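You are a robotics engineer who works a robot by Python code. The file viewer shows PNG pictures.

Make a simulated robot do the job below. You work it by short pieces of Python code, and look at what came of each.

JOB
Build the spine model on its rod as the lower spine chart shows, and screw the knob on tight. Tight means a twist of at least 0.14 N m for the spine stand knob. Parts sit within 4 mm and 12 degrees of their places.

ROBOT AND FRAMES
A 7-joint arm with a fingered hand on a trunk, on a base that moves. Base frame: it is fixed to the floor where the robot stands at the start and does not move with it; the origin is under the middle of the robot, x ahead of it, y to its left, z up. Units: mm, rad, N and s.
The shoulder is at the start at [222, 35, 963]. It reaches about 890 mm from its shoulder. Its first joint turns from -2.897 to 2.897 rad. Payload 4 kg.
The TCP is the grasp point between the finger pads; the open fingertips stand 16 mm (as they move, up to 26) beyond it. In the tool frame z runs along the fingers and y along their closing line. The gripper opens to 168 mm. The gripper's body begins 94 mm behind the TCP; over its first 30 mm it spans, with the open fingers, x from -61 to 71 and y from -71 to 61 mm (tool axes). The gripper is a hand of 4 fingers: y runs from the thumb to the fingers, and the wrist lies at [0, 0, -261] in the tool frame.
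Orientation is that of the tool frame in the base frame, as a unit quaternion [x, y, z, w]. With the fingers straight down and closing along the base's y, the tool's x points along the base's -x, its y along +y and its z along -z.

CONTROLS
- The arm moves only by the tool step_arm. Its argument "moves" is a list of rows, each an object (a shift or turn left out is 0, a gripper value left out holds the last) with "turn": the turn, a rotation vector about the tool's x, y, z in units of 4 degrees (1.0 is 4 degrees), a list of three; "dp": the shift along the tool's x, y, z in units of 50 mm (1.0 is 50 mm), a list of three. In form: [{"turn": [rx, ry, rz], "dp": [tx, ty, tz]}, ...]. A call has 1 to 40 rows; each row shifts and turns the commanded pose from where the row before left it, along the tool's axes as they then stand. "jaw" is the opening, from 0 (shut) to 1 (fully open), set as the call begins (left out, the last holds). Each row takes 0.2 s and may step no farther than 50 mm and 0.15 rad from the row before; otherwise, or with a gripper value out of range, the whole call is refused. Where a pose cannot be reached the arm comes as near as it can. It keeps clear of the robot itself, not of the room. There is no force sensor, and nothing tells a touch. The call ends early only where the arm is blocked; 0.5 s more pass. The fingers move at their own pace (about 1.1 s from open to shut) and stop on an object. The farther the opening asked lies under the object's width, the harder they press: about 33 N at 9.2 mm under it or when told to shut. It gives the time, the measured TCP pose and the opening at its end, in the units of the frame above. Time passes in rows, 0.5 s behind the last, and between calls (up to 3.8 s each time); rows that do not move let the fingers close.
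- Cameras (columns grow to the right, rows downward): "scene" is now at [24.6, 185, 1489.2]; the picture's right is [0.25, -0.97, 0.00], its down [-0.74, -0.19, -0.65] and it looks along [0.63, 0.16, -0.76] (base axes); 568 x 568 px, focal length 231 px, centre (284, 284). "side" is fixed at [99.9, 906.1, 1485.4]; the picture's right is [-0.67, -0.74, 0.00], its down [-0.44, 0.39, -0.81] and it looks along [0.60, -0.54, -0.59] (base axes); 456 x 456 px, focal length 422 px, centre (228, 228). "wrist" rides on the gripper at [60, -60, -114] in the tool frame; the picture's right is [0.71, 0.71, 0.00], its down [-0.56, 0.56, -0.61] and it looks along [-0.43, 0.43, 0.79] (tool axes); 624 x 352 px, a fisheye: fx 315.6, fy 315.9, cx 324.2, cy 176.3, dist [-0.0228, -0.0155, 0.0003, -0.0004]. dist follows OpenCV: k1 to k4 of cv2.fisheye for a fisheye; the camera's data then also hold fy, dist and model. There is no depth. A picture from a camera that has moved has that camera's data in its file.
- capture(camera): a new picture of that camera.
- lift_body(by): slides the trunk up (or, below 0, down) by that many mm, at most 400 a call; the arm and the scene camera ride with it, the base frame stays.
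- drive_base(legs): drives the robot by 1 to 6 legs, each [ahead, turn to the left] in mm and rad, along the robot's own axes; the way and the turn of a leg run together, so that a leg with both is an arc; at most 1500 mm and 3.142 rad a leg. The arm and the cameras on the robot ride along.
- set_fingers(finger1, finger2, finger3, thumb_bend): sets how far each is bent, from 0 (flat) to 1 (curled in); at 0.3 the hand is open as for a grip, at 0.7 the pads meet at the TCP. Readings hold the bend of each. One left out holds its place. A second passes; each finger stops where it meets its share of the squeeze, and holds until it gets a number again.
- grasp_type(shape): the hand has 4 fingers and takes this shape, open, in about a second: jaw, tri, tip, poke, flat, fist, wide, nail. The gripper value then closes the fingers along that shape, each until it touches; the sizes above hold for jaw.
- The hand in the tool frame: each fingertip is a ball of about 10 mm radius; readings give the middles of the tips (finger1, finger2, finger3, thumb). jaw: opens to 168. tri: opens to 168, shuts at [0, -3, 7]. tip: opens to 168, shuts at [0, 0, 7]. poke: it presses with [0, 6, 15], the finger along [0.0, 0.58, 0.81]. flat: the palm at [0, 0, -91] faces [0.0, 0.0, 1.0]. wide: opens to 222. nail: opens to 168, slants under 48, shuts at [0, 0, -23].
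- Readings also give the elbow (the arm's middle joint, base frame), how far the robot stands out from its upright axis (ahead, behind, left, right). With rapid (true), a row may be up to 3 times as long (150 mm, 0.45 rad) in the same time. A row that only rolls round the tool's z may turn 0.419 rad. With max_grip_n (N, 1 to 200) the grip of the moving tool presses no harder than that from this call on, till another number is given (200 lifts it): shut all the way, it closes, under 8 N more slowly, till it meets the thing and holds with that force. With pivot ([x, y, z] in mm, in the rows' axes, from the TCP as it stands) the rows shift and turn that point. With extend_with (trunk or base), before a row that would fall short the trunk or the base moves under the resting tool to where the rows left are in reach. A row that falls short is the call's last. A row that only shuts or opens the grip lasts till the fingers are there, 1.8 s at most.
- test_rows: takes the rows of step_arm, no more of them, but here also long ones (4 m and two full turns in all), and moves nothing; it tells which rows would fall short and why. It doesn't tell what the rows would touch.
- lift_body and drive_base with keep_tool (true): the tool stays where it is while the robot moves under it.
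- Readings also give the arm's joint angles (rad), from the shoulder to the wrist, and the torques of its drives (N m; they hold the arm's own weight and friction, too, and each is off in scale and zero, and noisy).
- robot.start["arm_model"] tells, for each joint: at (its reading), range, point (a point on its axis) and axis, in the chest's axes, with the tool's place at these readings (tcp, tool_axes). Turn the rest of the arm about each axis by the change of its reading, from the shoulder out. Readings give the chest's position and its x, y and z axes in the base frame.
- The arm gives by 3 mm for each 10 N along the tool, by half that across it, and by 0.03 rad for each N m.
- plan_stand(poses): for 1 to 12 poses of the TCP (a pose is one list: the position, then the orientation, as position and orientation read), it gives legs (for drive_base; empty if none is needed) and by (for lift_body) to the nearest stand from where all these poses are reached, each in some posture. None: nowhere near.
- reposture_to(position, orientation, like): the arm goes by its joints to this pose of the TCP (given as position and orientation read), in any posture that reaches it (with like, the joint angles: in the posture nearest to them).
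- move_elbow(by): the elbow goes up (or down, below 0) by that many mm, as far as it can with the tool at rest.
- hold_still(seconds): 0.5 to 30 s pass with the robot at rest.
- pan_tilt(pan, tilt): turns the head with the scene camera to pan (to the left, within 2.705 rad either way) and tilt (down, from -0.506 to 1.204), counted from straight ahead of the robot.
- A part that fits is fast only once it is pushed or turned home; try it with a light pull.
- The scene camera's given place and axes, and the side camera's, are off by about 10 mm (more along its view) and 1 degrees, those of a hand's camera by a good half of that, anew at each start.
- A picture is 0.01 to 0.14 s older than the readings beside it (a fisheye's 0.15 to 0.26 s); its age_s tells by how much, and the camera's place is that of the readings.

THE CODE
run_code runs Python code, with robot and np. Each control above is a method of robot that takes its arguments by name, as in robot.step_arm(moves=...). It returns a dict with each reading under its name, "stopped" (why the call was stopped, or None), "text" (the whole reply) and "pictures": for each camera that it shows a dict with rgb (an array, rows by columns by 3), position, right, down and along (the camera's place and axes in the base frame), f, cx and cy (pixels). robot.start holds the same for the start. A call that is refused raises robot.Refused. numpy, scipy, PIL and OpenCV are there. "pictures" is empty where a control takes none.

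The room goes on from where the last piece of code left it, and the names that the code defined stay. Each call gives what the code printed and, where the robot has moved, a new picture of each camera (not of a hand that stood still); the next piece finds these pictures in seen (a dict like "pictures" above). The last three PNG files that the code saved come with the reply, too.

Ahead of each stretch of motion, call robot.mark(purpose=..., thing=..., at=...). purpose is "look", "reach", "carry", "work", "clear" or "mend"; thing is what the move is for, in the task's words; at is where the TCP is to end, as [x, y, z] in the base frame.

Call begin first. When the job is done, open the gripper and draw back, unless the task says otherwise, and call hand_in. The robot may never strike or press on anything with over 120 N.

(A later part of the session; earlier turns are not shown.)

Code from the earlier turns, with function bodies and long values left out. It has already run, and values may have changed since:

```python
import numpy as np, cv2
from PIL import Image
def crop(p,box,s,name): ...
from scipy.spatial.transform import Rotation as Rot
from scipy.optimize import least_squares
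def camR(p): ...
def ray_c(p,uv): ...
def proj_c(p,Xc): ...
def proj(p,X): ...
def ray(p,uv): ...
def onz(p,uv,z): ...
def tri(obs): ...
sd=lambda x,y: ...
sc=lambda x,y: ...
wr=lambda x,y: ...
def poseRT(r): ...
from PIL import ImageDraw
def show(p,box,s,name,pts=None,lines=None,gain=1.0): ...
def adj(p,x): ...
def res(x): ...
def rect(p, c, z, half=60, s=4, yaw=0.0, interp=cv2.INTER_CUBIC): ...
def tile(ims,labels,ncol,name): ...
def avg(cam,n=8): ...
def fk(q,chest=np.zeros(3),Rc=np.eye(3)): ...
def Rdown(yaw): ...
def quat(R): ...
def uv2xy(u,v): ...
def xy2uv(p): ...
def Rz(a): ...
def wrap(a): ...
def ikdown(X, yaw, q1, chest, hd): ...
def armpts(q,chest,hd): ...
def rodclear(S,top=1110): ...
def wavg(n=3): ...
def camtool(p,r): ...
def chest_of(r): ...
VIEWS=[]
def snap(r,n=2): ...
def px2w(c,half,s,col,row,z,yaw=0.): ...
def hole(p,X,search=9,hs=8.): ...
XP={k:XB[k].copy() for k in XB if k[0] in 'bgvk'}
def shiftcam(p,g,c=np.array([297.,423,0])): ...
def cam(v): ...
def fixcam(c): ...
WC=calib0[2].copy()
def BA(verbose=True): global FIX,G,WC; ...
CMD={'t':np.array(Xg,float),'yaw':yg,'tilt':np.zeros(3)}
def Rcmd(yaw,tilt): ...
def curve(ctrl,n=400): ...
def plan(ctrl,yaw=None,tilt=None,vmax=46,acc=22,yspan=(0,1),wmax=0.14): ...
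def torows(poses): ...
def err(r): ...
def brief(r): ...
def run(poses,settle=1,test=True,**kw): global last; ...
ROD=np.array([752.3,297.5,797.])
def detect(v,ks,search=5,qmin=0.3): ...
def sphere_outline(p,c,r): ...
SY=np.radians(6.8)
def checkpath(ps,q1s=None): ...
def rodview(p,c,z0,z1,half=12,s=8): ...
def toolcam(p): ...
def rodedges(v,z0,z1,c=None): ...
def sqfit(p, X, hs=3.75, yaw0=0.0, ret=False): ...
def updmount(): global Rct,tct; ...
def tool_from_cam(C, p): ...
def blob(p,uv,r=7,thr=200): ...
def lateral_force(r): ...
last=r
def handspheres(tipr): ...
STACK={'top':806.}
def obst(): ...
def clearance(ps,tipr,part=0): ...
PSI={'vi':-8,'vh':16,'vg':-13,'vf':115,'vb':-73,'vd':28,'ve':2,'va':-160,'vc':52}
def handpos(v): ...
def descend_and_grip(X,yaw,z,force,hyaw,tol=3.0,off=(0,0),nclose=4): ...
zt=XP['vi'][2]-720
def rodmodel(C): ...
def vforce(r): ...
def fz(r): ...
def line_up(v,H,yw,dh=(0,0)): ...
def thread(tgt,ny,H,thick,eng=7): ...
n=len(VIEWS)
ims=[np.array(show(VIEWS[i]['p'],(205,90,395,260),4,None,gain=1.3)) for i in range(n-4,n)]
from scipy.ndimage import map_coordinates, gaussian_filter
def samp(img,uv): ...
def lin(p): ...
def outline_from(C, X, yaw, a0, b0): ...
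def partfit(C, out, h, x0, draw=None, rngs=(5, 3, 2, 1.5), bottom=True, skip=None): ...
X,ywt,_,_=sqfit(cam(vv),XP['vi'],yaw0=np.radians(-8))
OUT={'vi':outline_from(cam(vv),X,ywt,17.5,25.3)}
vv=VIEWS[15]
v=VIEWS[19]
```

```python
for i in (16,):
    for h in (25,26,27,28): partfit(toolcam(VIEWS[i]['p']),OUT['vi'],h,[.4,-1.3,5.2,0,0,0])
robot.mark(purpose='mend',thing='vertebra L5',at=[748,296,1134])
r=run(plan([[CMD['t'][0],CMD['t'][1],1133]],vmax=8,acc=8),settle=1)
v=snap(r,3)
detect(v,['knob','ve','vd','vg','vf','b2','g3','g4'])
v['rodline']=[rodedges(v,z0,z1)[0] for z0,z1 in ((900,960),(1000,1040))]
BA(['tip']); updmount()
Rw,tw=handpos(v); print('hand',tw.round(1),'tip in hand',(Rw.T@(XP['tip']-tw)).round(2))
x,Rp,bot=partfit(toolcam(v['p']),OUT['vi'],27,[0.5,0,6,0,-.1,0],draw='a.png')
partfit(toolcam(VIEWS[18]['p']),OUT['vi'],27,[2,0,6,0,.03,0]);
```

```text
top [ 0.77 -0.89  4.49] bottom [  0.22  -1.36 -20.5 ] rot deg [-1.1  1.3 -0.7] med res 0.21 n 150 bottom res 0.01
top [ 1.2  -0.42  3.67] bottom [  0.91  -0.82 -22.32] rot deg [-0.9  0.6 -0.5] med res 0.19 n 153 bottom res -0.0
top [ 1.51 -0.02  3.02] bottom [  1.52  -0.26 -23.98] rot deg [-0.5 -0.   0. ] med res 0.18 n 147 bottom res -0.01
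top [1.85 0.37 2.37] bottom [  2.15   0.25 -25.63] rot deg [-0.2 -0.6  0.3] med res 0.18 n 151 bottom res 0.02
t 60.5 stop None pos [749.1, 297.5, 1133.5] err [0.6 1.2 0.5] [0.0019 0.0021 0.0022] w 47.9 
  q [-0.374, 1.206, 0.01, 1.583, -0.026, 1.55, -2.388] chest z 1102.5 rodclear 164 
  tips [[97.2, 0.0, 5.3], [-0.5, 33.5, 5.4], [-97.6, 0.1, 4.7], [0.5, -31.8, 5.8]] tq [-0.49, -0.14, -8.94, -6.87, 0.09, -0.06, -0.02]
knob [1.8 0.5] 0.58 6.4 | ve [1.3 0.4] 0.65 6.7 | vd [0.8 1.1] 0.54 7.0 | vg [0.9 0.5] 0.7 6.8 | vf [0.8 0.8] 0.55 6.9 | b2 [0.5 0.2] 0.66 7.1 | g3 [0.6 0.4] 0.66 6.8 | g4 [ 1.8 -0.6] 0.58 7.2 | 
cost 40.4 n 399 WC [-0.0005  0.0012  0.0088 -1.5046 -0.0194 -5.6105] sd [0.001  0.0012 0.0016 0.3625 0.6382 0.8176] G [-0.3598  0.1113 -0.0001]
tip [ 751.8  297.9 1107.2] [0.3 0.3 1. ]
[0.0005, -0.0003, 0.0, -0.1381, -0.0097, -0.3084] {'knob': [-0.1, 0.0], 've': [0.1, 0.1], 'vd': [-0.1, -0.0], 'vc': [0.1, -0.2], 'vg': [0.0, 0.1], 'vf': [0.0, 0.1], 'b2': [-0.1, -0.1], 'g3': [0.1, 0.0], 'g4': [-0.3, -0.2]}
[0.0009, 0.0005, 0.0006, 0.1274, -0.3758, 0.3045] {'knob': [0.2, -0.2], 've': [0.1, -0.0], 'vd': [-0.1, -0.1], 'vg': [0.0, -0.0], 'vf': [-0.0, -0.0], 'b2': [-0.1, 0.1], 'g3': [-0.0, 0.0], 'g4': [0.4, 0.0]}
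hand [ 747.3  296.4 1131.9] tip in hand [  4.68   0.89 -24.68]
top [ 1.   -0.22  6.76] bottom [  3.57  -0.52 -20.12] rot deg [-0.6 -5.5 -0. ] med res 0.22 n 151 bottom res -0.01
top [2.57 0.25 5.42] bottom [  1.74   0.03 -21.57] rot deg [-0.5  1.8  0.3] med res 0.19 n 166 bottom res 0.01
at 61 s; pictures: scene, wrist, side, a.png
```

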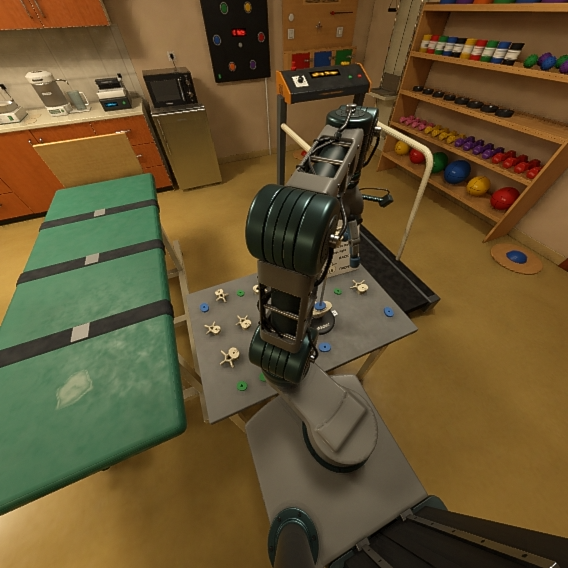

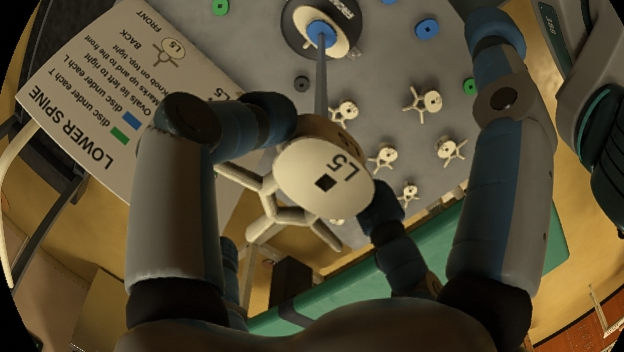

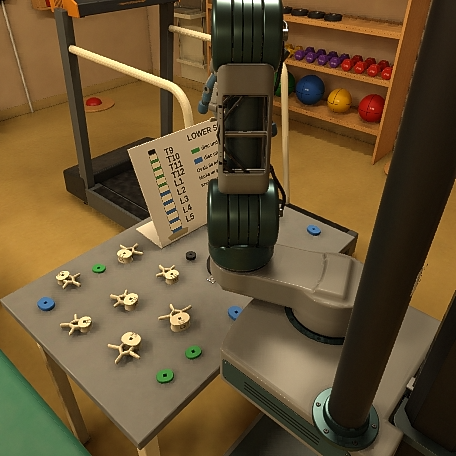

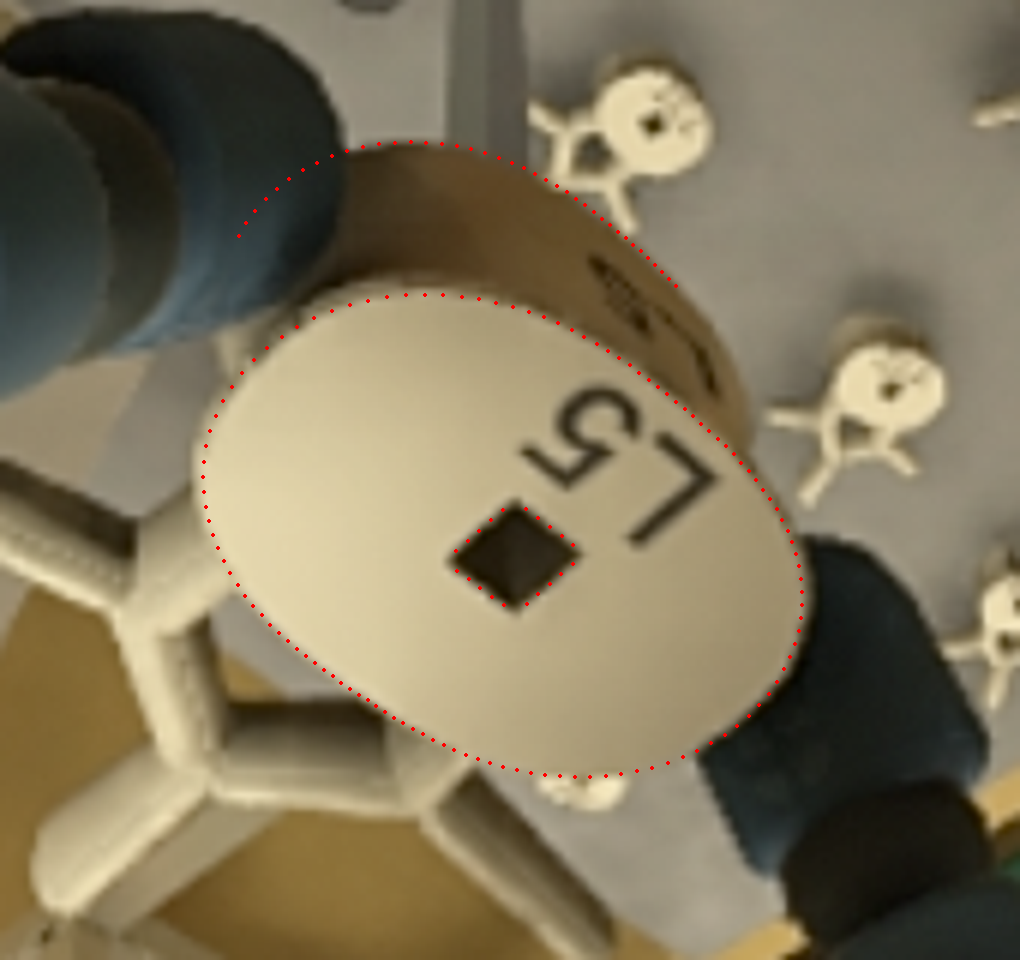

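```python
def Rlev(): return Rot.from_rotvec(CMD['tilt']).as_matrix()@Rz(CMD['yaw'])
def aim(x,Rp,bot,gap,bias=(0,0),dead=1.5):
    # hand yaw, tilt and TCP that put the hole upright, its lower mouth 'gap' over the rod tip
    rv=x[3:].copy(); ty=rv[1] if abs(np.degrees(rv[1]))>dead else 0.
    yaw=SY-rv[2]; tilt=Rz(SY)@np.array([0,-ty,0]); Rh=Rot.from_rotvec(tilt).as_matrix()@Rz(yaw)
    return XP['tip']+[0,0,gap]-Rh@bot-[bias[0],bias[1],0],yaw,tilt
LM=['knob','ve','vd','vc','vg','vf','b2','b3','g2','g3','g4','b1','va','g1','vb','vh','b5']
def measure_over_rod(k,h,x0,zs=((930,980),(1000,1040)),**kw):
    v=snap(last,3); C=cam(v); ks=[]
    for m in LM:
        if m==k: continue
        u=proj(C,XP[m])[0]
        if 10<u[0]<614 and 10<u[1]<340 and not handmask(u): ks.append(m)
    detect(v,ks,search=3,qmin=0.45); v['rodline']=[rodedges(v,z0,z1)[0] for z0,z1 in zs]
    fitview(v); updmount()
    x,Rp,bot=partfit(toolcam(v['p']),OUT[k],h,x0,**kw)
    Rw,tw=handpos(v); e=Rw@bot+tw-XP['tip']
    print('hand-cmd',(tw-CMD['t']).round(1),'mouth-tip',e.round(2),'part rot',np.degrees(Rot.from_matrix(Rz(SY).T@Rw@Rp).as_rotvec()).round(1))
    return v,x,Rp,bot,tw-CMD['t'],e
def handmask(u):
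    x,y=u
    return y>285 or (100<x<222 and y>85) or (440<x<565) or (215<x<300 and 85<y<175) or (255<x<445 and 105<y<255) or (215<x<300 and y>160) or (350<x<445 and y>170)
def fitview(v):
    kk=list(v['obs']); Xs=np.array([XP[k] for k in kk]).reshape(-1,3); U=np.array([v['obs'][k] for k in kk]).reshape(-1,2)
    def res(d):
        C=adj(v['p'],WC+d); r=[d[:3]/0.0015,d[3:]/0.6]
        if len(kk): r.append(((proj(C,Xs)-U)/0.25).ravel())
        for uv in v.get('rodline',[]):
            dd=ray(C,uv)[0]; o=XP['tip']-C['position']; r.append([(dd[0]*o[1]-dd[1]*o[0])/np.hypot(*dd[:2])/0.2])
        return np.concatenate(r)
    s=least_squares(res,np.zeros(6),loss='soft_l1',x_scale='jac'); v['d']=s.x; print('view fit',s.x.round(4),'cost',round(s.cost,1),'n',len(s.fun))
t,yw,tl=aim(x,Rp,bot,4,bias=(0,0.3)); print(t,np.degrees(yw),np.degrees(tl))
r=run(plan([t],yaw=yw,tilt=tl,wmax=0.04),settle=2)
v,x,Rp,bot,bias,e=measure_over_rod('vi',27,x)
```

```text
[ 750.10127416  297.94494935 1131.59944563] 6.8104874807115605 [-0.64765343  5.43138485  0.        ]
t 62.5 stop None pos [749.4, 297.8, 1131.2] err [-0.7 -0.1 -0.4] [-0.     -0.0013  0.0054] w 47.9 
  q [-0.648, 1.555, 0.3, 1.215, -0.574, 1.707, -1.911] chest z 1100.3 rodclear 162 
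  tips [[97.2, 0.0, 5.3], [-0.5, 33.5, 5.4], [-97.6, 0.1, 4.7], [0.5, -31.8, 5.8]] tq [-0.22, 0.0, -12.32, -6.04, 0.11, -0.06, -0.05]
b2 [0.9 1.3] 0.56 7.2 | g4 [1.9 1.1] 0.53 7.4 | 
view fit [ 0.0022  0.0002  0.0011 -0.2579 -0.5309  0.0092] cost 2.1 n 12
top [ 1.18 -0.08  6.87] bottom [  3.75  -0.19 -20.01] rot deg [-0.2 -5.5 -0.1] med res 0.21 n 161 bottom res -0.0
hand-cmd [-2.1  0.3 -0.3] mouth-tip [-1.87  0.31  3.78] part rot [-0.2 -0.1  0.1]
at 63 s; pictures: scene, wrist, side
```

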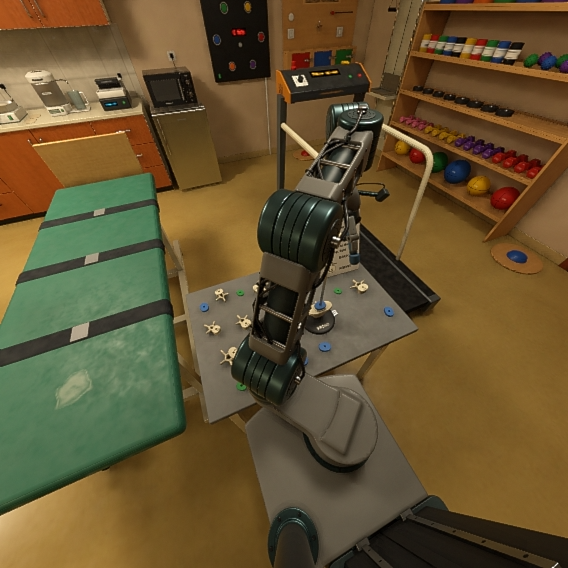

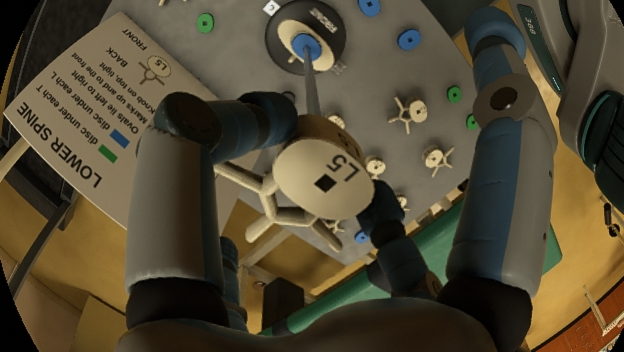

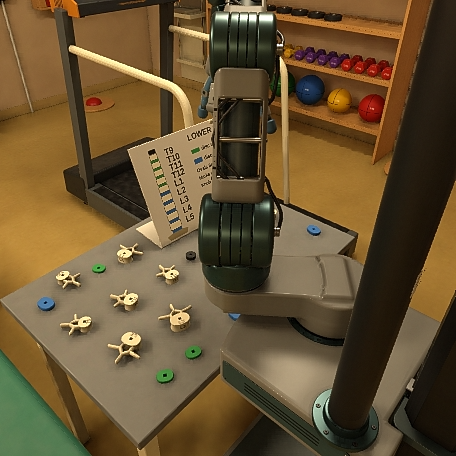

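```python
def down(dxy,dzs,settle=0):
    t=CMD['t'].copy(); ps=[(t+[dxy[0],dxy[1],-d],CMD['yaw'],CMD['tilt']) for d in dzs]
    r=run(ps,settle=settle); print('side',lateral_force(r),'up',fz(r)); return r
r=down(-e[:2],[0,1.5,3.5,5.5,7.5,9])
v,x,Rp,bot,bias,e=measure_over_rod('vi',27,x)
```

```text
t 64.1 stop None pos [751.4, 297.8, 1121.3] err [-0.6  0.2 -1.3] [-0.0001 -0.0013  0.0034] w 47.9 
  q [-0.689, 1.604, 0.347, 1.183, -0.642, 1.693, -1.848] chest z 1100.3 rodclear 153 
  tips [[97.2, 0.0, 5.3], [-0.5, 33.5, 5.4], [-97.6, 0.1, 4.7], [0.5, -31.8, 5.8]] tq [-1.05, 0.47, -12.38, -6.6, -0.05, -0.01, 0.04]
side [ 0.3 -0.5] up 0.2
b2 [1.3 0.4] 0.62 7.1 | g4 [1.7 1. ] 0.57 7.5 | 
view fit [ 0.0017 -0.      0.0008  0.5374 -0.3631 -0.2351] cost 1.7 n 12
top [ 1.17 -0.23  7.03] bottom [  3.72  -0.27 -19.85] rot deg [-0.1 -5.4  0.5] med res 0.21 n 161 bottom res -0.03
hand-cmd [-0.7  0.6 -1. ] mouth-tip [ 1.33  0.27 -5.75] part rot [-0.1 -0.   0.7]
at 64 s; pictures: scene, wrist, side
```

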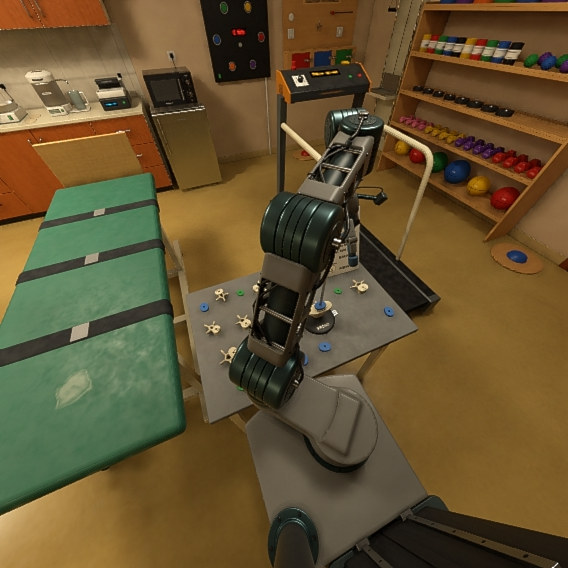

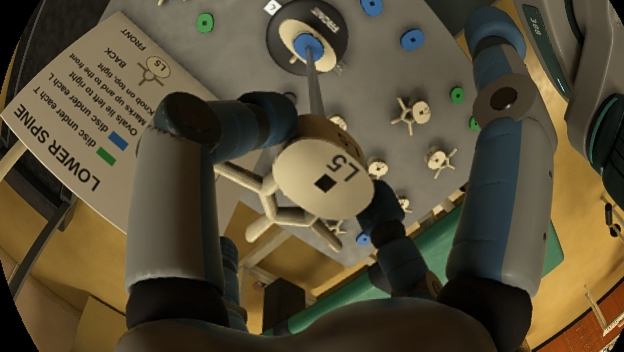

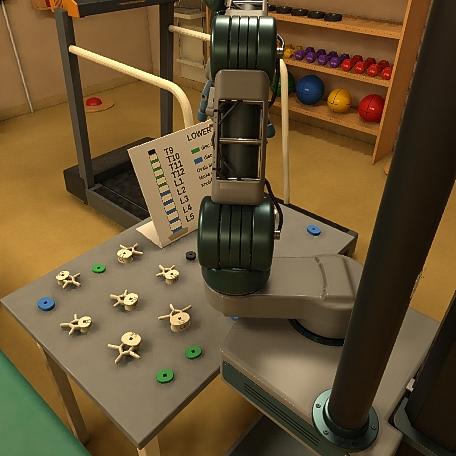

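```python
robot.mark(purpose='carry',thing='vertebra L5',at=[751,297,1040])
r=down((-0.9,-0.2),[2,5,8,11,14,17,21,26,32])
F=lateral_force(r)
if fz(r)<4 and np.hypot(*F)<6:
    t=CMD['t']+[*(F/5),0]
    r=run(plan([[t[0],t[1],1040]],vmax=14,acc=7),settle=0); print('side',lateral_force(r),'up',fz(r))
v=snap(last); show(v['p'],(230,60,420,340),4,'a.png',gain=1.2)
```

```text
t 66.3 stop None pos [751.0, 296.7, 1090.9] err [-0.1 -0.7  0.3] [-0.     -0.0013  0.0054] w 47.8 
  q [-0.874, 1.806, 0.511, 1.047, -0.827, 1.672, -1.682] chest z 1100.3 rodclear 122 
  tips [[97.2, 0.0, 5.3], [-0.5, 33.5, 5.4], [-97.6, 0.1, 4.7], [0.5, -31.8, 5.8]] tq [-0.67, 0.9, -13.96, -6.5, -0.02, 0.0, 0.03]
side [0.4 0.5] up 0.1
t 67.7 stop None pos [751.2, 297.8, 1040.0] err [0.1 0.3 0. ] [-0.0001 -0.0013  0.0034] w 47.7 
  q [-1.114, 2.033, 0.757, 0.82, -0.984, 1.66, -1.508] chest z 1100.3 rodclear 72 
  tips [[97.2, 0.0, 5.3], [-0.5, 33.5, 5.4], [-97.6, 0.1, 4.7], [0.5, -31.8, 5.8]] tq [-0.82, 0.65, -16.1, -6.27, -0.05, 0.13, 0.03]
side [ 1.  -0.3] up -0.2
at 68 s; pictures: scene, wrist, side, a.png
```

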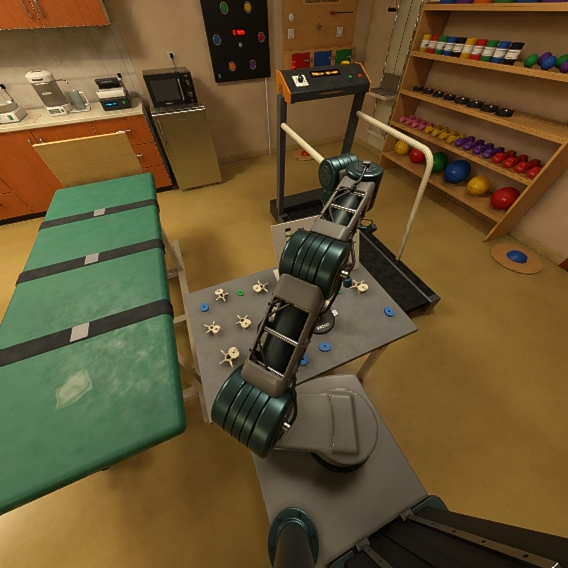

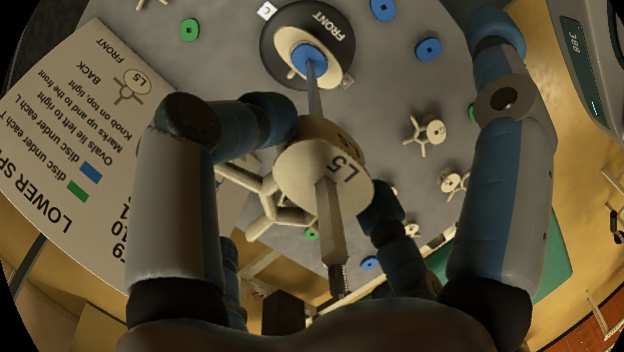

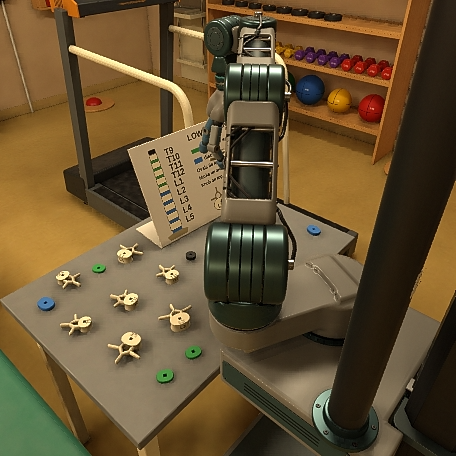

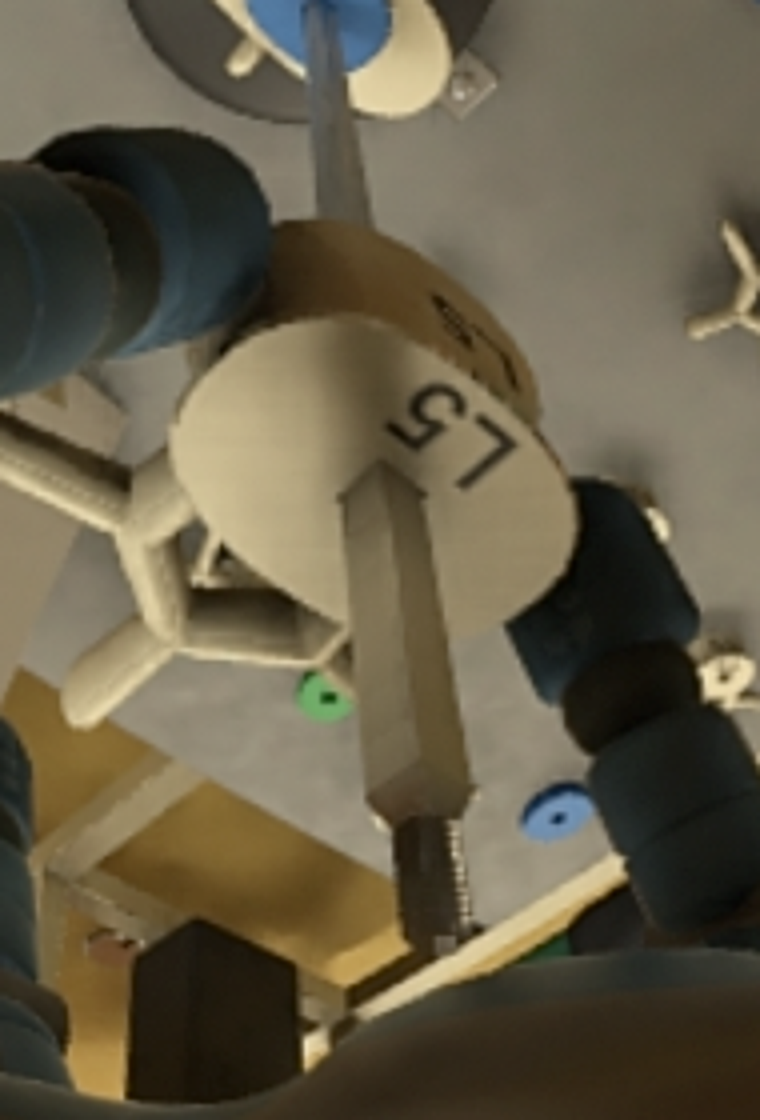

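```python
robot.mark(purpose='clear',thing='vertebra L5',at=[750,297,1140])
r=robot.grasp_type(shape='jaw'); last=r; brief(r); STACK['top']=835.
def supel(a,b,n,th):
    r=1/((np.abs(np.cos(th))/a)**n+(np.abs(np.sin(th))/b)**n)**(1/n); return np.c_[r*np.cos(th),r*np.sin(th)]
def discfit(C,shape,x0,free_shape=False,fingers=None,draw=None,rngs=(5,3,2,1.5),tiltsd=0.03,box=(270,95,390,215)):
    I=lin(C); th=np.radians(np.arange(0,360,4.)); x=np.array(x0,float); sh=np.array(shape,float)
    def model(sh):
        o=supel(*sh[:3],th); tn=np.roll(o,-1,0)-np.roll(o,1,0); nr=np.c_[tn[:,1],-tn[:,0]]; return o,nr/np.linalg.norm(nr,axis=1)[:,None]
    o,nr=model(sh); Rp=Rot.from_rotvec(x[3:]); cd=Rp.inv().apply(C['position']-x[:3])[:2]; face=((cd-o)*nr).sum(1)/np.linalg.norm(cd-o,axis=1)
    keep=np.abs(face)>-1; near=face>0
    if fingers is not None:
        for a in fingers: keep&=np.abs(wrap(th+x[5]-a))>np.radians(27)
    HM=np.vstack([[Rz(k*np.pi/2)@[3.75,t,0] for t in np.linspace(-2.5,2.5,5)] for k in range(4)]); HN=np.vstack([np.tile(Rz(k*np.pi/2)@[1,0,0],(5,1)) for k in range(4)])
    MM=lambda sh:np.vstack([np.c_[model(sh)[0],-sh[3]*near][keep],HM]); N=np.vstack([np.c_[nr,0*th][keep],HN])
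    pj=lambda x,M:proj(C,Rot.from_rotvec(x[3:]).apply(M)+x[:3]); xz=x.copy()
    for rng in rngs:
        M=MM(sh); u=pj(x,M); tg=pj(x,M+0.1*np.c_[-N[:,1],N[:,0],N[:,2]])-u; n2=np.c_[tg[:,1],-tg[:,0]]; n2/=np.linalg.norm(n2,axis=1)[:,None]
        d=np.arange(-rng,rng+.01,.1); Q=u[:,None]+d[None,:,None]*n2[:,None]
        gr=np.linalg.norm(np.gradient(np.stack([samp(I[...,c],Q) for c in range(3)],-1),axis=1),axis=2)
        i=gr.argmax(1); e=u+d[i][:,None]*n2; w=np.clip(gr.max(1)/0.008,0,1)*(i>0)*(i<len(d)-1)
        if free_shape:
            f=lambda y:((pj(np.r_[y[:2],xz[2:5],y[2]],MM(y[3:]))-e)*n2).sum(1)*w
            s=least_squares(f,np.r_[x[:2],x[5],sh],loss='cauchy',f_scale=0.3 if rng<2.5 else 1); x[:2]=s.x[:2]; x[5]=s.x[2]; sh=s.x[3:]
        else:
            tl=lambda x:Rot.from_rotvec(x[3:]).apply([0,0,1])[:2]
            s=least_squares(lambda x:np.r_[((pj(x,M)-e)*n2).sum(1)*w,tl(x)/tiltsd*0.3],x,loss='cauchy',f_scale=0.3 if rng<2.5 else 1,x_scale=[1,1,1,.02,.02,.02]); x=s.x
    R=Rot.from_rotvec(x[3:]).as_matrix(); bot=x[:3]-sh[3]*R[:,2]; yaw=np.arctan2(R[1,0],R[0,0])
    print('top',x[:3].round(2),'bottom',bot.round(2),'axis',R[:2,2].round(3),'yaw',np.degrees(yaw).round(1),'res',np.median(abs(s.fun)).round(2),sh.round(2) if free_shape else '')
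    if draw:
        im=show(C,box,8,None,gain=1.4); dr=ImageDraw.Draw(im)
        for q in pj(x,MM(sh)): a,b=(q[0]+.5-box[0])*8,(q[1]+.5-box[1])*8; dr.ellipse([a-1.5,b-1.5,a+1.5,b+1.5],fill=(255,0,0))
        im.save(draw)
    return (x,R,bot) if not free_shape else (x,sh)
zb=XP['b3'][2]; print(zb)
x,shB=discfit(cam(VIEWS[3]),[16.5,22,2.4,9],[*XP['b4'][:2],zb,0,0,np.radians(9)],free_shape=True)
X=hole(cam(VIEWS[6]),np.array([879.7,313.3,zb]))[0]; discfit(cam(VIEWS[6]),[16.5,22,2.4,9],[*X,0,0,np.radians(12)],free_shape=True)
X=hole(cam(VIEWS[2]),XP['b4'])[0]; discfit(cam(VIEWS[2]),[16.5,22,2.4,9],[*X,0,0,np.radians(9)],free_shape=True)
FA=np.radians([0,90,180,270])
for i in (8,9,10,11):
    TC=toolcam(VIEWS[i]['p']); X=onz(TC,(331,164.9),-8.3)[0]; discfit(TC,shB,[*X,0,0,np.radians(134.3)],fingers=FA,draw='a.png' if i==10 else None)
for i in (11,12,13):
    Rw,tw=handpos(VIEWS[i]); print(i,'tip in hand',(Rw.T@(XP['tip']-tw)).round(2))
```

```text
t 68.6 stop None pos [751.3, 297.8, 1039.9] err [ 0.2  0.3 -0.1] [ 0.0019 -0.0031  0.0013] w 167.3 
  q [-1.114, 2.033, 0.757, 0.82, -0.984, 1.66, -1.51] chest z 1100.3 rodclear 72 
  tips [[93.2, -0.5, 7.5], [-0.4, 91.0, 7.7], [-92.9, 0.0, 6.9], [0.4, -89.8, 8.1]] tq [-0.58, 0.16, -15.96, -5.94, 0.02, 0.05, 0.0]
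708.3375536496171
top [874.3  311.28 708.34] bottom [874.3  311.28 705.31] axis [0. 0.] yaw 6.7 res 0.21 [16.48 21.72  2.39  3.03]
top [880.33 314.86 708.34] bottom [880.33 314.86 697.65] axis [0. 0.] yaw 12.3 res 0.25 [16.61 21.94  2.29 10.69]
top [874.15 311.17 708.33] bottom [874.15 311.17 706.81] axis [0. 0.] yaw 7.1 res 0.12 [16.17 21.61  2.33  1.52]
top [ -0.23   2.18 -10.  ] bottom [ -0.22   2.24 -13.03] axis [-0.002 -0.021] yaw 136.5 res 0.18 
top [-1.98  0.96 -4.51] bottom [-1.98  0.62 -7.52] axis [-0.001  0.112] yaw 133.8 res 0.16 
top [-1.78  1.14 -5.15] bottom [-1.8   0.95 -8.18] axis [0.008 0.063] yaw 135.1 res 0.16 
top [ 0.79  3.97 -9.02] bottom [  0.68   3.82 -12.04] axis [0.036 0.051] yaw 131.5 res 0.23 
11 tip in hand [  0.11   2.83 -11.81]
12 tip in hand [-0.42  2.74  7.76]
13 tip in hand [-0.44  2.09 72.51]
at 69 s; pictures: scene, wrist, side, a.png
```

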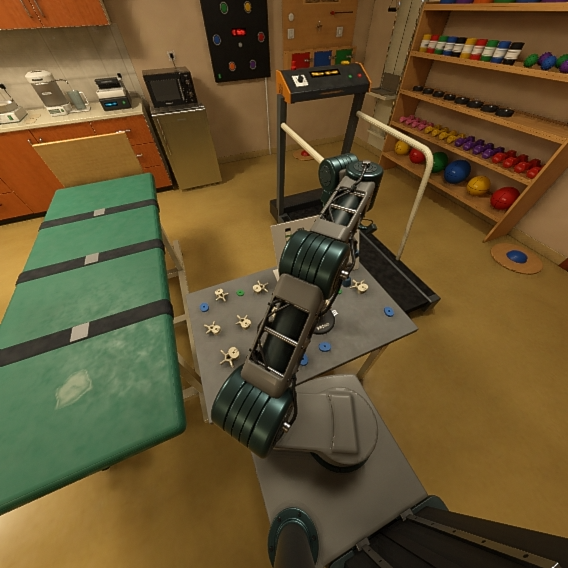

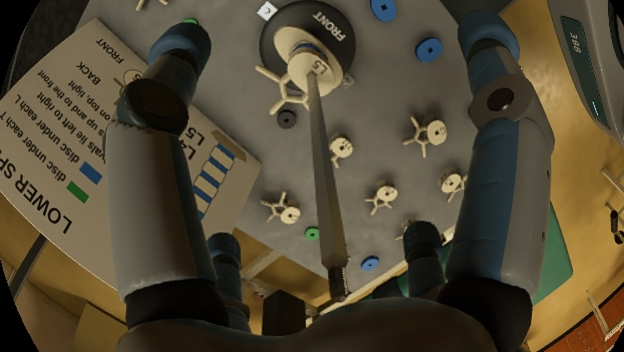

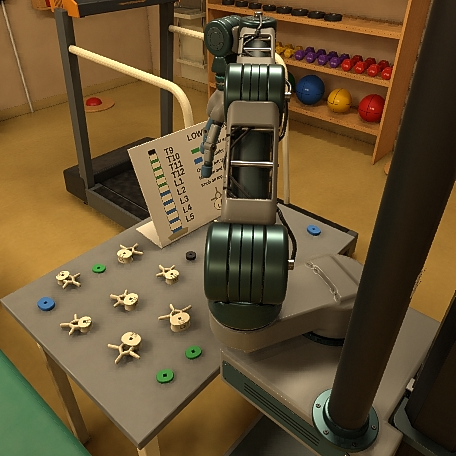

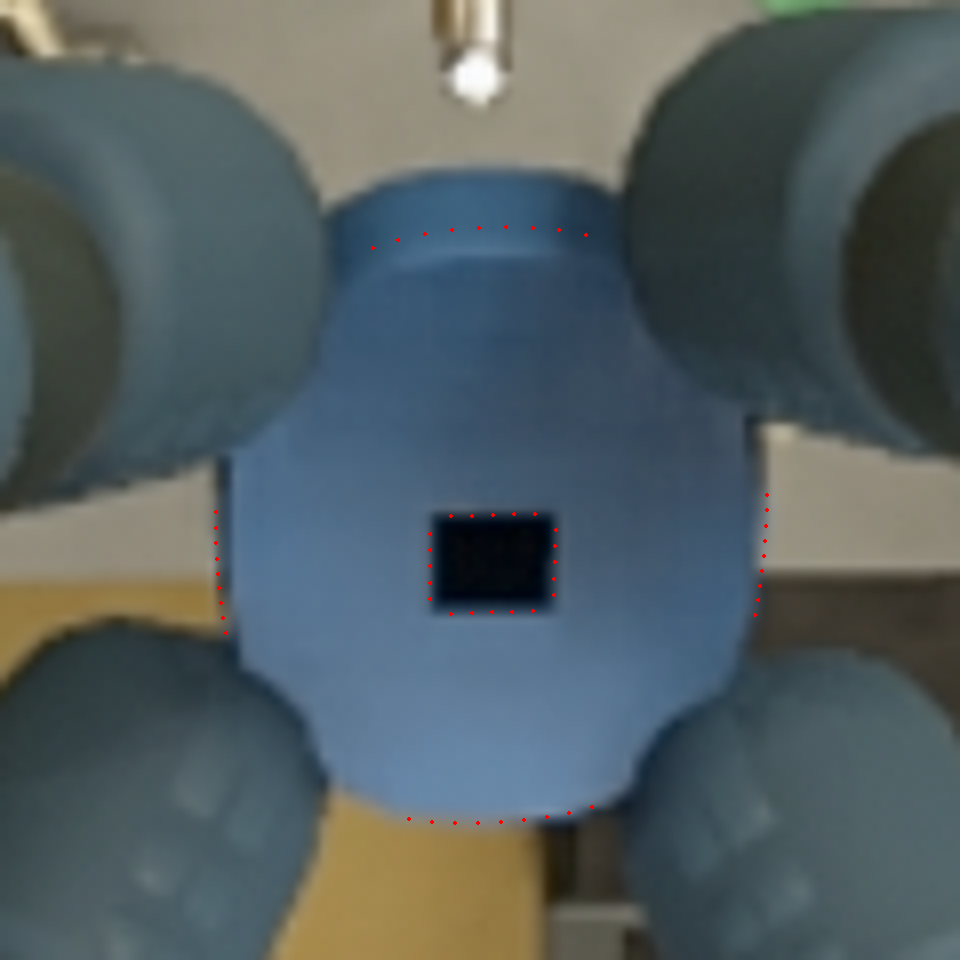

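```python
for shB in ([16.5,21.9,2.33,9],[16.5,21.9,2.33,10]):
  for i in (9,10,11):
    TC=toolcam(VIEWS[i]['p']); X=onz(TC,(331,164.9),-8.3)[0]; discfit(TC,shB,[*X,0,0,np.radians(134.3)],fingers=FA,draw='a.png' if i==10 else None,rngs=(3,2,1.5),tiltsd=0.015)
for k,i in (('b5',14),('b3',14),('b2',19),('b1',1),('g4',14),('g1',1),('g2',19),('g3',19)):
    C=cam(VIEWS[i]); best=None
    for a in range(0,180,30):
        import io,contextlib
        with contextlib.redirect_stdout(io.StringIO()):
            sh=shB if k[0]=='b' else [14.5,18,2.33,7]
            im=rect(C,XP[k],XP[k][2],30,4).astype(float); 
        break
    m=((im[...,2]-im[...,0]>25) if k[0]=='b' else (im[...,1]-im[...,0]>25))&(im.max(2)>0.72*np.percentile(im.max(2)[90:150,90:150],80))
    m=cv2.morphologyEx(m.astype(np.uint8),cv2.MORPH_CLOSE,np.ones((41,41),np.uint8)); yy,xx=np.nonzero(m); w,V_=np.linalg.eigh(np.cov(-yy,-xx))
    PSI[k]=np.degrees(np.arctan(V_[1,0]/V_[0,0])); print(k,round(PSI[k],1),(4*np.sqrt(w)/4).round(1))
```

```text
top [-2.33  0.63 -4.36] bottom [ -2.26  -0.29 -13.31] axis [-0.007  0.102] yaw 134.2 res 0.15 
top [-2.17  0.75 -4.59] bottom [ -2.17   0.07 -13.57] axis [-0.001  0.076] yaw 134.8 res 0.2 
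top [-2.14  0.74 -4.54] bottom [ -2.14   0.08 -13.52] axis [0.    0.073] yaw 135.4 res 0.21 
top [-1.86  1.07 -4.75] bottom [ -1.91  -0.03 -14.69] axis [0.006 0.11 ] yaw 133.6 res 0.17 
top [-1.63  1.3  -5.31] bottom [ -1.72   0.53 -15.28] axis [0.009 0.077] yaw 134.8 res 0.21 
top [-0.6   2.64 -8.  ] bottom [ -0.63   2.42 -18.  ] axis [0.002 0.022] yaw 131.0 res 0.19 
b5 81.4 [35.  44.7]
b3 -15.7 [34.4 44.3]
b2 86.1 [34.1 45.3]
b1 -75.2 [33.6 44.5]
g4 -43.1 [29.9 37.2]
g1 -56.9 [31.1 35.6]
numpy/lib/_function_base_impl.py:571: RuntimeWarning: Mean of empty slice.
  avg = a.mean(axis, **keepdims_kw)
numpy/_core/_methods.py:136: RuntimeWarning: invalid value encountered in divide
  ret = um.true_divide(
code53:14: RuntimeWarning: Degrees of freedom <= 0 for slice
  m=cv2.morphologyEx(m.astype(np.uint8),cv2.MORPH_CLOSE,np.ones((41,41),np.uint8)); yy,xx=np.nonzero(m); w,V_=np.linalg.eigh(np.cov(-yy,-xx))
numpy/lib/_function_base_impl.py:2914: RuntimeWarning: divide by zero encountered in divide
  c *= np.true_divide(1, fact)
numpy/lib/_function_base_impl.py:2914: RuntimeWarning: invalid value encountered in multiply
  c *= np.true_divide(1, fact)
g2 nan [nan nan]
g3 -14.0 [23.6 36.6]
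at 69 s; pictures: a.png
```

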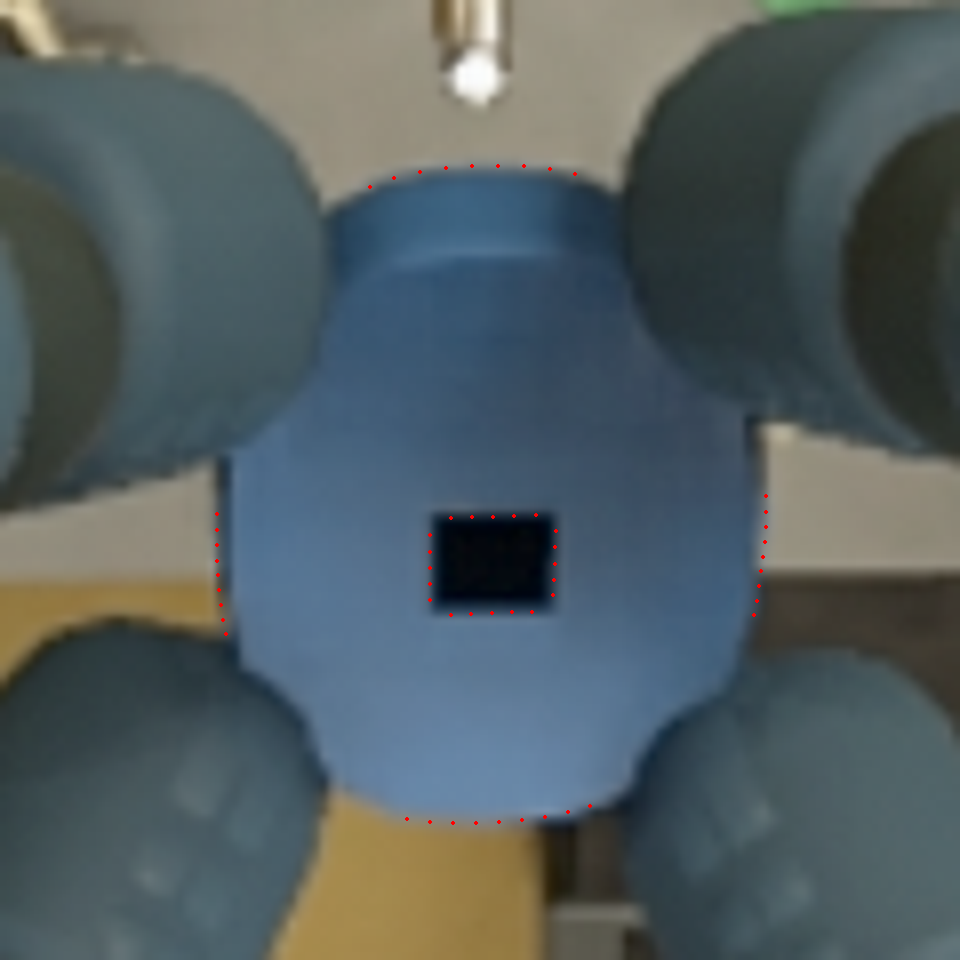

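```python
def simrepo(Xg,yg,q1,tipr,part=0,verbose=True):
    ch,hd=chest_of(last); qg=ikdown(Xg,yg,q1,ch,hd); q0=np.array(last['joint angles'])
    if qg is None: raise RuntimeError('no ik')
    Ob=obst(); Hs=handspheres(tipr); out=[]
    if part: Hs=np.r_[Hs,[[0,0,5,28]],[[-45,0,5,16]],[[-25,35,5,14]],[[-25,-35,5,14]]]
    for a in np.linspace(0,1,13):
        q=q0+(qg-q0)*a; _,_,tcp,Rt=fk(q,ch,Rz(hd)); W=Hs[:,:3]@Rt.T+tcp
        out.append((*tcp.round().astype(int).tolist(),int((np.linalg.norm(W[:,None]-Ob[None,:,:3],axis=2)-Hs[:,3:]-Ob[None,:,3]).min()),int(rodclear(armpts(q,ch,hd)))))
    if verbose: print(qg.round(2),out)
    return qg,out
def repo(Xg,yg,qg):
    global last
    r=robot.reposture_to(position=[float(a) for a in Xg],orientation=quat(Rdown(yg)),like=qg.tolist()); last=r
    CMD.update(t=np.array(Xg,float),yaw=yg,tilt=np.zeros(3)); brief(r)
    if r['stopped']: raise RuntimeError(r['text'])
    return r
ps=plan([[750,297,1120],[745,290,1160],[690,215,1165]],yaw=np.radians(-15),tilt=[0,0,0],yspan=(0.35,1))
print(len(ps),clearance(ps,(40,)*4)); print(robot.test_rows(moves=torows(ps))['text'])
r=run(ps,settle=0,jaw=62/168)
h=XP['b5']; qg,o=simrepo([h[0],h[1],800],np.radians(PSI['b5']-135),1.2,(40,)*4)
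```

```text
8 [21, 20, 17, 18, 30, 47, 64, 73]
every row is in reach
fingertips at the last pose, as now bent (base frame): [[600.0, 239.0, 1158.0], [714.0, 304.0, 1158.0], [780.0, 191.0, 1158.0], [666.0, 126.0, 1158.0]]
t 70.7 stop None pos [690.5, 215.3, 1164.6] err [ 0.5  0.3 -0.4] [-0.0022 -0.0017  0.0012] w 62.5 
  q [-0.291, 1.401, 0.07, 1.393, 0.01, 1.677, -2.313] chest z 1100.3 rodclear 217 
  tips [[40.8, -0.2, 6.5], [-0.2, 39.6, 5.3], [-39.3, -0.1, 5.7], [0.4, -37.8, 6.3]] tq [-0.67, 0.61, -9.7, -6.09, 0.0, -0.23, 0.0]
[ 1.2  -0.26  0.7   1.84  0.    0.6  -1.44] [(691, 215, 1165, 75, 216), (712, 183, 1137, 68, 198), (730, 153, 1107, 74, 188), (744, 124, 1076, 97, 183), (754, 98, 1045, 127, 177), (761, 75, 1013, 154, 169), (763, 54, 982, 177, 165), (762, 37, 950, 197, 166), (756, 22, 919, 205, 171), (747, 11, 888, 202, 179), (735, 4, 858, 200, 190), (718, 0, 828, 200, 202), (699, 0, 800, 196, 212)]
at 71 s; pictures: scene, wrist, side
```

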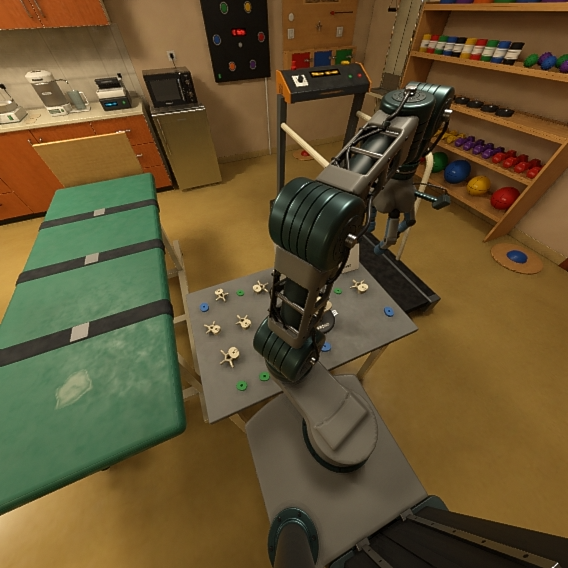

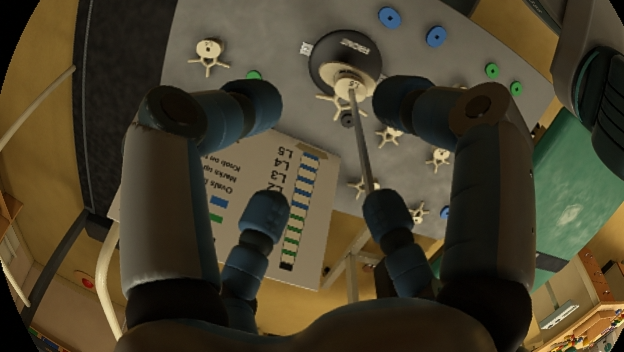

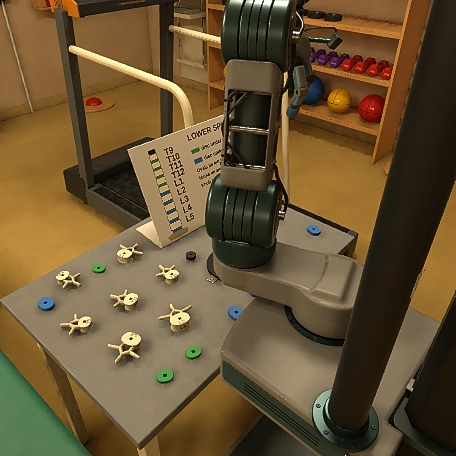

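```python
LM.remove('b5')
robot.mark(purpose='reach',thing='second blue disc',at=[h[0],h[1],718.5])
yg=np.radians(PSI['b5']-135); repo([h[0],h[1],800],yg,qg)
r=run(plan([[h[0],h[1],742]],vmax=24,acc=12),settle=1)
def look_part(k,yaw0,others=()):
    v=snap(last); detect(v,[k],search=9); detect(v,others,search=4,qmin=0.45)
    X,yw,sz,sl=sqfit(cam(v),hole(cam(v),XP[k],search=9)[0],yaw0=yaw0)
    moved=np.hypot(*(X-XP[k])[:2]); print(k,'seen at',X.round(1),'yaw',np.degrees(yw).round(1),np.round(sz,2),sl,'off map',moved.round(1))
    if moved<3: fitview(v)
    else: v['obs'].pop(k,None)
    X,yw,sz,sl=sqfit(cam(v),hole(cam(v),XP[k],search=9)[0],yaw0=yw); bias=handpos(v)[1]-CMD['t']; print('hand-cmd',bias.round(1),'part',X.round(1))
    Image.fromarray(rect(cam(v),X,X[2],60,6,yw)).save('a.png')
    return v,X,yw,bias
v,X,yw,bias=look_part('b5',np.radians(PSI['b5']))
```

```text
t 74.0 stop None pos [700.6, -0.3, 798.9] err [ 1.7 -0.4 -1.1] [ 0.0018 -0.0009  0.0018] w 62.1 
  q [1.206, -0.274, 0.709, 1.833, 0.0, 0.599, -1.452] chest z 1100.9 rodclear 212 
  tips [[40.8, 0.2, 7.0], [-0.2, 40.8, 7.2], [-41.0, 0.3, 6.3], [0.0, -40.4, 6.3]] tq [-0.6, 0.41, -13.96, -4.58, 0.09, -0.16, -0.01]
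t 75.3 stop None pos [699.8, 0.0, 742.4] err [ 0.9 -0.1  0.4] [0.0027 0.0009 0.0018] w 62.1 
  q [1.196, -0.26, 0.874, 1.787, 0.0, 0.48, -1.454] chest z 1100.8 rodclear 195 
  tips [[40.8, 0.2, 7.0], [-0.2, 40.8, 7.2], [-41.0, 0.3, 6.3], [0.0, -40.4, 6.3]] tq [-0.63, 0.09, -14.65, -3.63, 0.08, -0.18, 0.01]
b5 [-1.2 -0.7] 0.68 7.5 | 

b5 seen at [697.7  -0.5 708.3] yaw 80.3 [7.36 7.7 ] [-0.003  0.006 -0.008  0.005] off map 1.4
view fit [-0.0006  0.0005  0.0001  0.7261  0.8304  0.0627] cost 1.5 n 8
hand-cmd [-0.7  1.9  1.3] part [698.9   0.1 708.3]
at 75 s; pictures: scene, wrist, side, a.png
```

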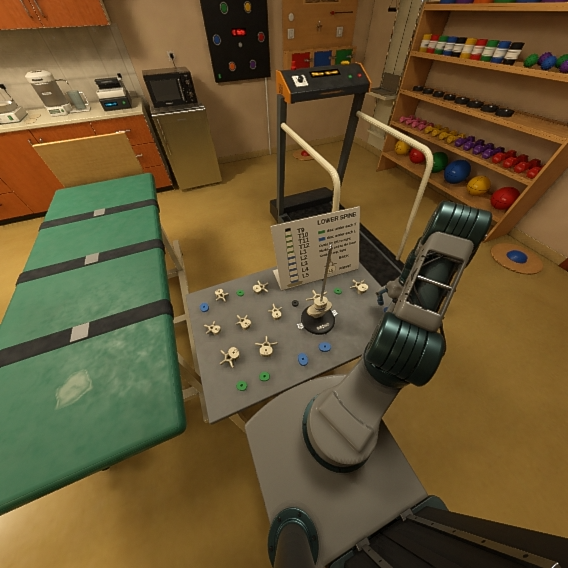

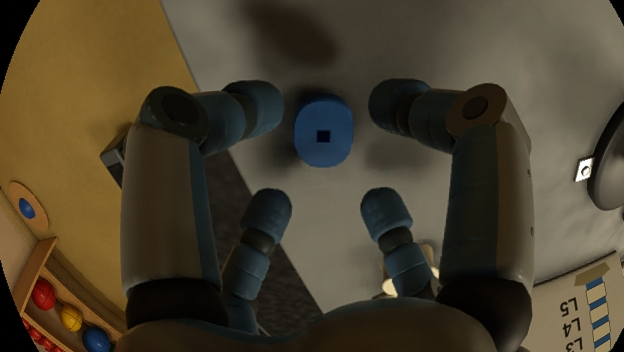

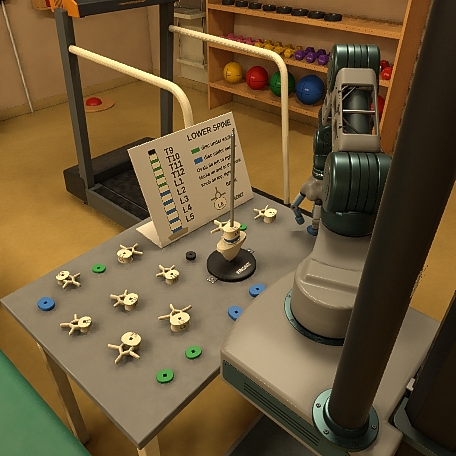

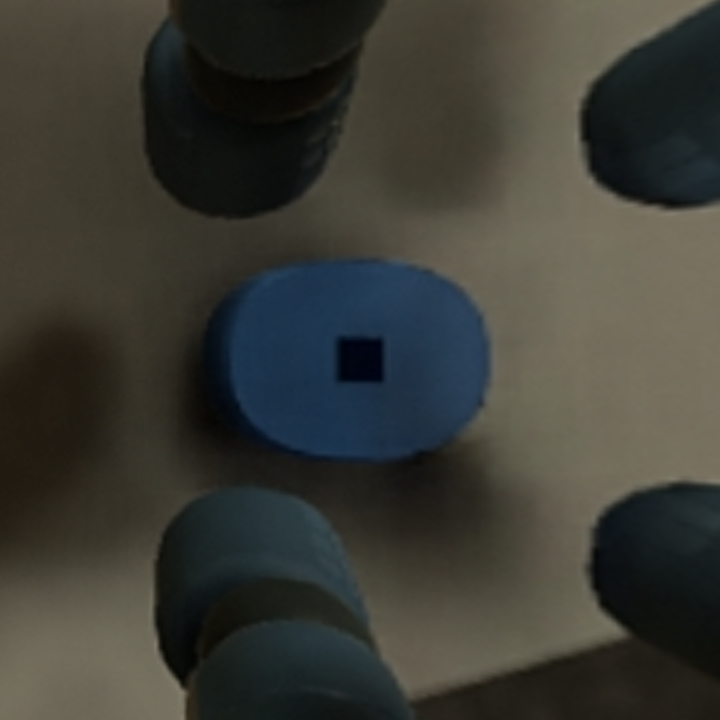

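```python
def disc_in_hand(v,ztop,rel):
    TC=toolcam(v['p']); Xh,uv,q,sz=hole(TC,np.array([0,0,ztop]),search=8); H,yw,sz,sl=sqfit(TC,Xh,yaw0=rel)
    tp=np.array(v['r']['fingertips']); fm=Rdown(0)@np.array([(tp[0,0]+tp[2,0])/2,(tp[1,1]+tp[3,1])/2,0])
    print('disc in hand',H.round(2),np.degrees(yw).round(1),np.round(sz,2),'q',round(q,2),'fingers mid',fm[:2].round(1)); return H,yw
def over_rod_pose(v,zs=((930,980),(1000,1040))):
    C=cam(v); ks=[m for m in LM if (lambda u:10<u[0]<614 and 10<u[1]<340 and not handmask(u))(proj(C,XP[m])[0])]
    detect(v,ks,search=3,qmin=0.45); v['rodline']=[rodedges(v,z0,z1)[0] for z0,z1 in zs]; fitview(v); updmount()
    return handpos(v)
v=descend_and_grip(X,yw-np.radians(135),718.3,12,0,off=-0.5*bias[:2])
ZTOP=XP['b5'][2]-718.3+2.2
H,yh=disc_in_hand(v,ZTOP,np.radians(135))
robot.mark(purpose='carry',thing='second blue disc',at=[752,298,1036])
ny=SY+np.pi-yh; hov=ROD[:2]-(Rz(ny)@H)[:2]; zc=XP['tip'][2]+10-ZTOP; t=CMD['t']
ps=plan([[t[0],t[1],880],[710,70,1120],[740,230,1200],[*hov,1190],[*hov,zc+6]],yaw=ny,yspan=(0.08,0.88),acc=18)
print(len(ps),clearance(ps,(28,)*4))
r=run(ps,settle=2)
v=snap(r,3); Rw,tw=over_rod_pose(v); H,yh=disc_in_hand(v,ZTOP,yh)
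e=Rw@(H-[0,0,10])+tw-XP['tip']; print('hand-cmd',(tw-CMD['t']).round(1),'mouth-tip',e.round(2),'yaw err',np.degrees(wrap(np.arctan2(Rw[1,0],Rw[0,0])+yh-SY-np.pi)).round(1))
```

```text
t 76.2 stop None pos [699.1, -1.0, 718.9] err [-0.1 -0.2  0.6] [0.0027 0.0009 0.0024] w 62.1 
  q [1.189, -0.248, 0.951, 1.751, 0.0, 0.44, -1.44] chest z 1100.8 rodclear 187 
  tips [[40.8, 0.2, 7.0], [-0.2, 40.8, 7.2], [-41.0, 0.3, 6.3], [0.0, -40.4, 6.3]] tq [-0.49, 0.28, -14.74, -3.96, 0.09, -0.13, -0.06]
before closing: part [ 0.7 -1.2] 0.72 7.4
t 78.0 stop None pos [698.9, -1.1, 719.0] err [-0.3 -0.3  0.7] [0.0027 0.0009 0.0024] w 35.5 
  q [1.19, -0.248, 0.951, 1.751, 0.0, 0.44, -1.44] chest z 1100.8 rodclear 188 
  tips [[26.6, 0.1, 7.2], [-1.0, 27.8, 6.7], [-27.5, -0.3, 5.8], [0.6, -26.2, 6.3]] tq [-0.73, 0.15, -14.64, -3.81, 0.03, -0.07, -0.01]
disc in hand [ 0.41  0.21 -7.76] 134.6 [7.34 7.37] q 0.68 fingers mid [0.4 0.8]
20 [197, 196, 194, 193, 197, 201, 201, 189, 175, 161, 145, 133, 124, 114, 93, 78, 66, 44, 27, 23]
t 82.9 stop None pos [751.7, 297.8, 1130.9] err [-0.   0.4 -0.1] [ 0.      0.     -0.0047] w 35.0 
  q [0.948, -0.789, -0.143, 1.744, -0.009, 1.541, -2.512] chest z 1100.4 rodclear 162 
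  tips [[25.6, 0.2, 5.8], [-1.0, 27.8, 6.7], [-27.5, -0.3, 5.8], [0.2, -25.8, 5.9]] tq [-0.62, 0.26, -7.02, -6.62, -0.07, -0.15, 0.03]
knob [-0.4  0.9] 0.62 6.0 | b2 [-0.6  0.4] 0.56 6.7 | b3 [-0.7  0.9] 0.55 7.2 | 
view fit [ 0.0009 -0.001  -0.0002  0.2333 -0.2462 -0.0751] cost 1.3 n 14
disc in hand [ 0.27 -0.19 -7.76] 133.9 [7.41 6.89] q 0.66 fingers mid [0.9 1. ]
hand-cmd [-1.3 -0.   0.6] mouth-tip [-1.04 -0.54  6.59] yaw err -0.8
at 83 s; pictures: scene, wrist, side
```

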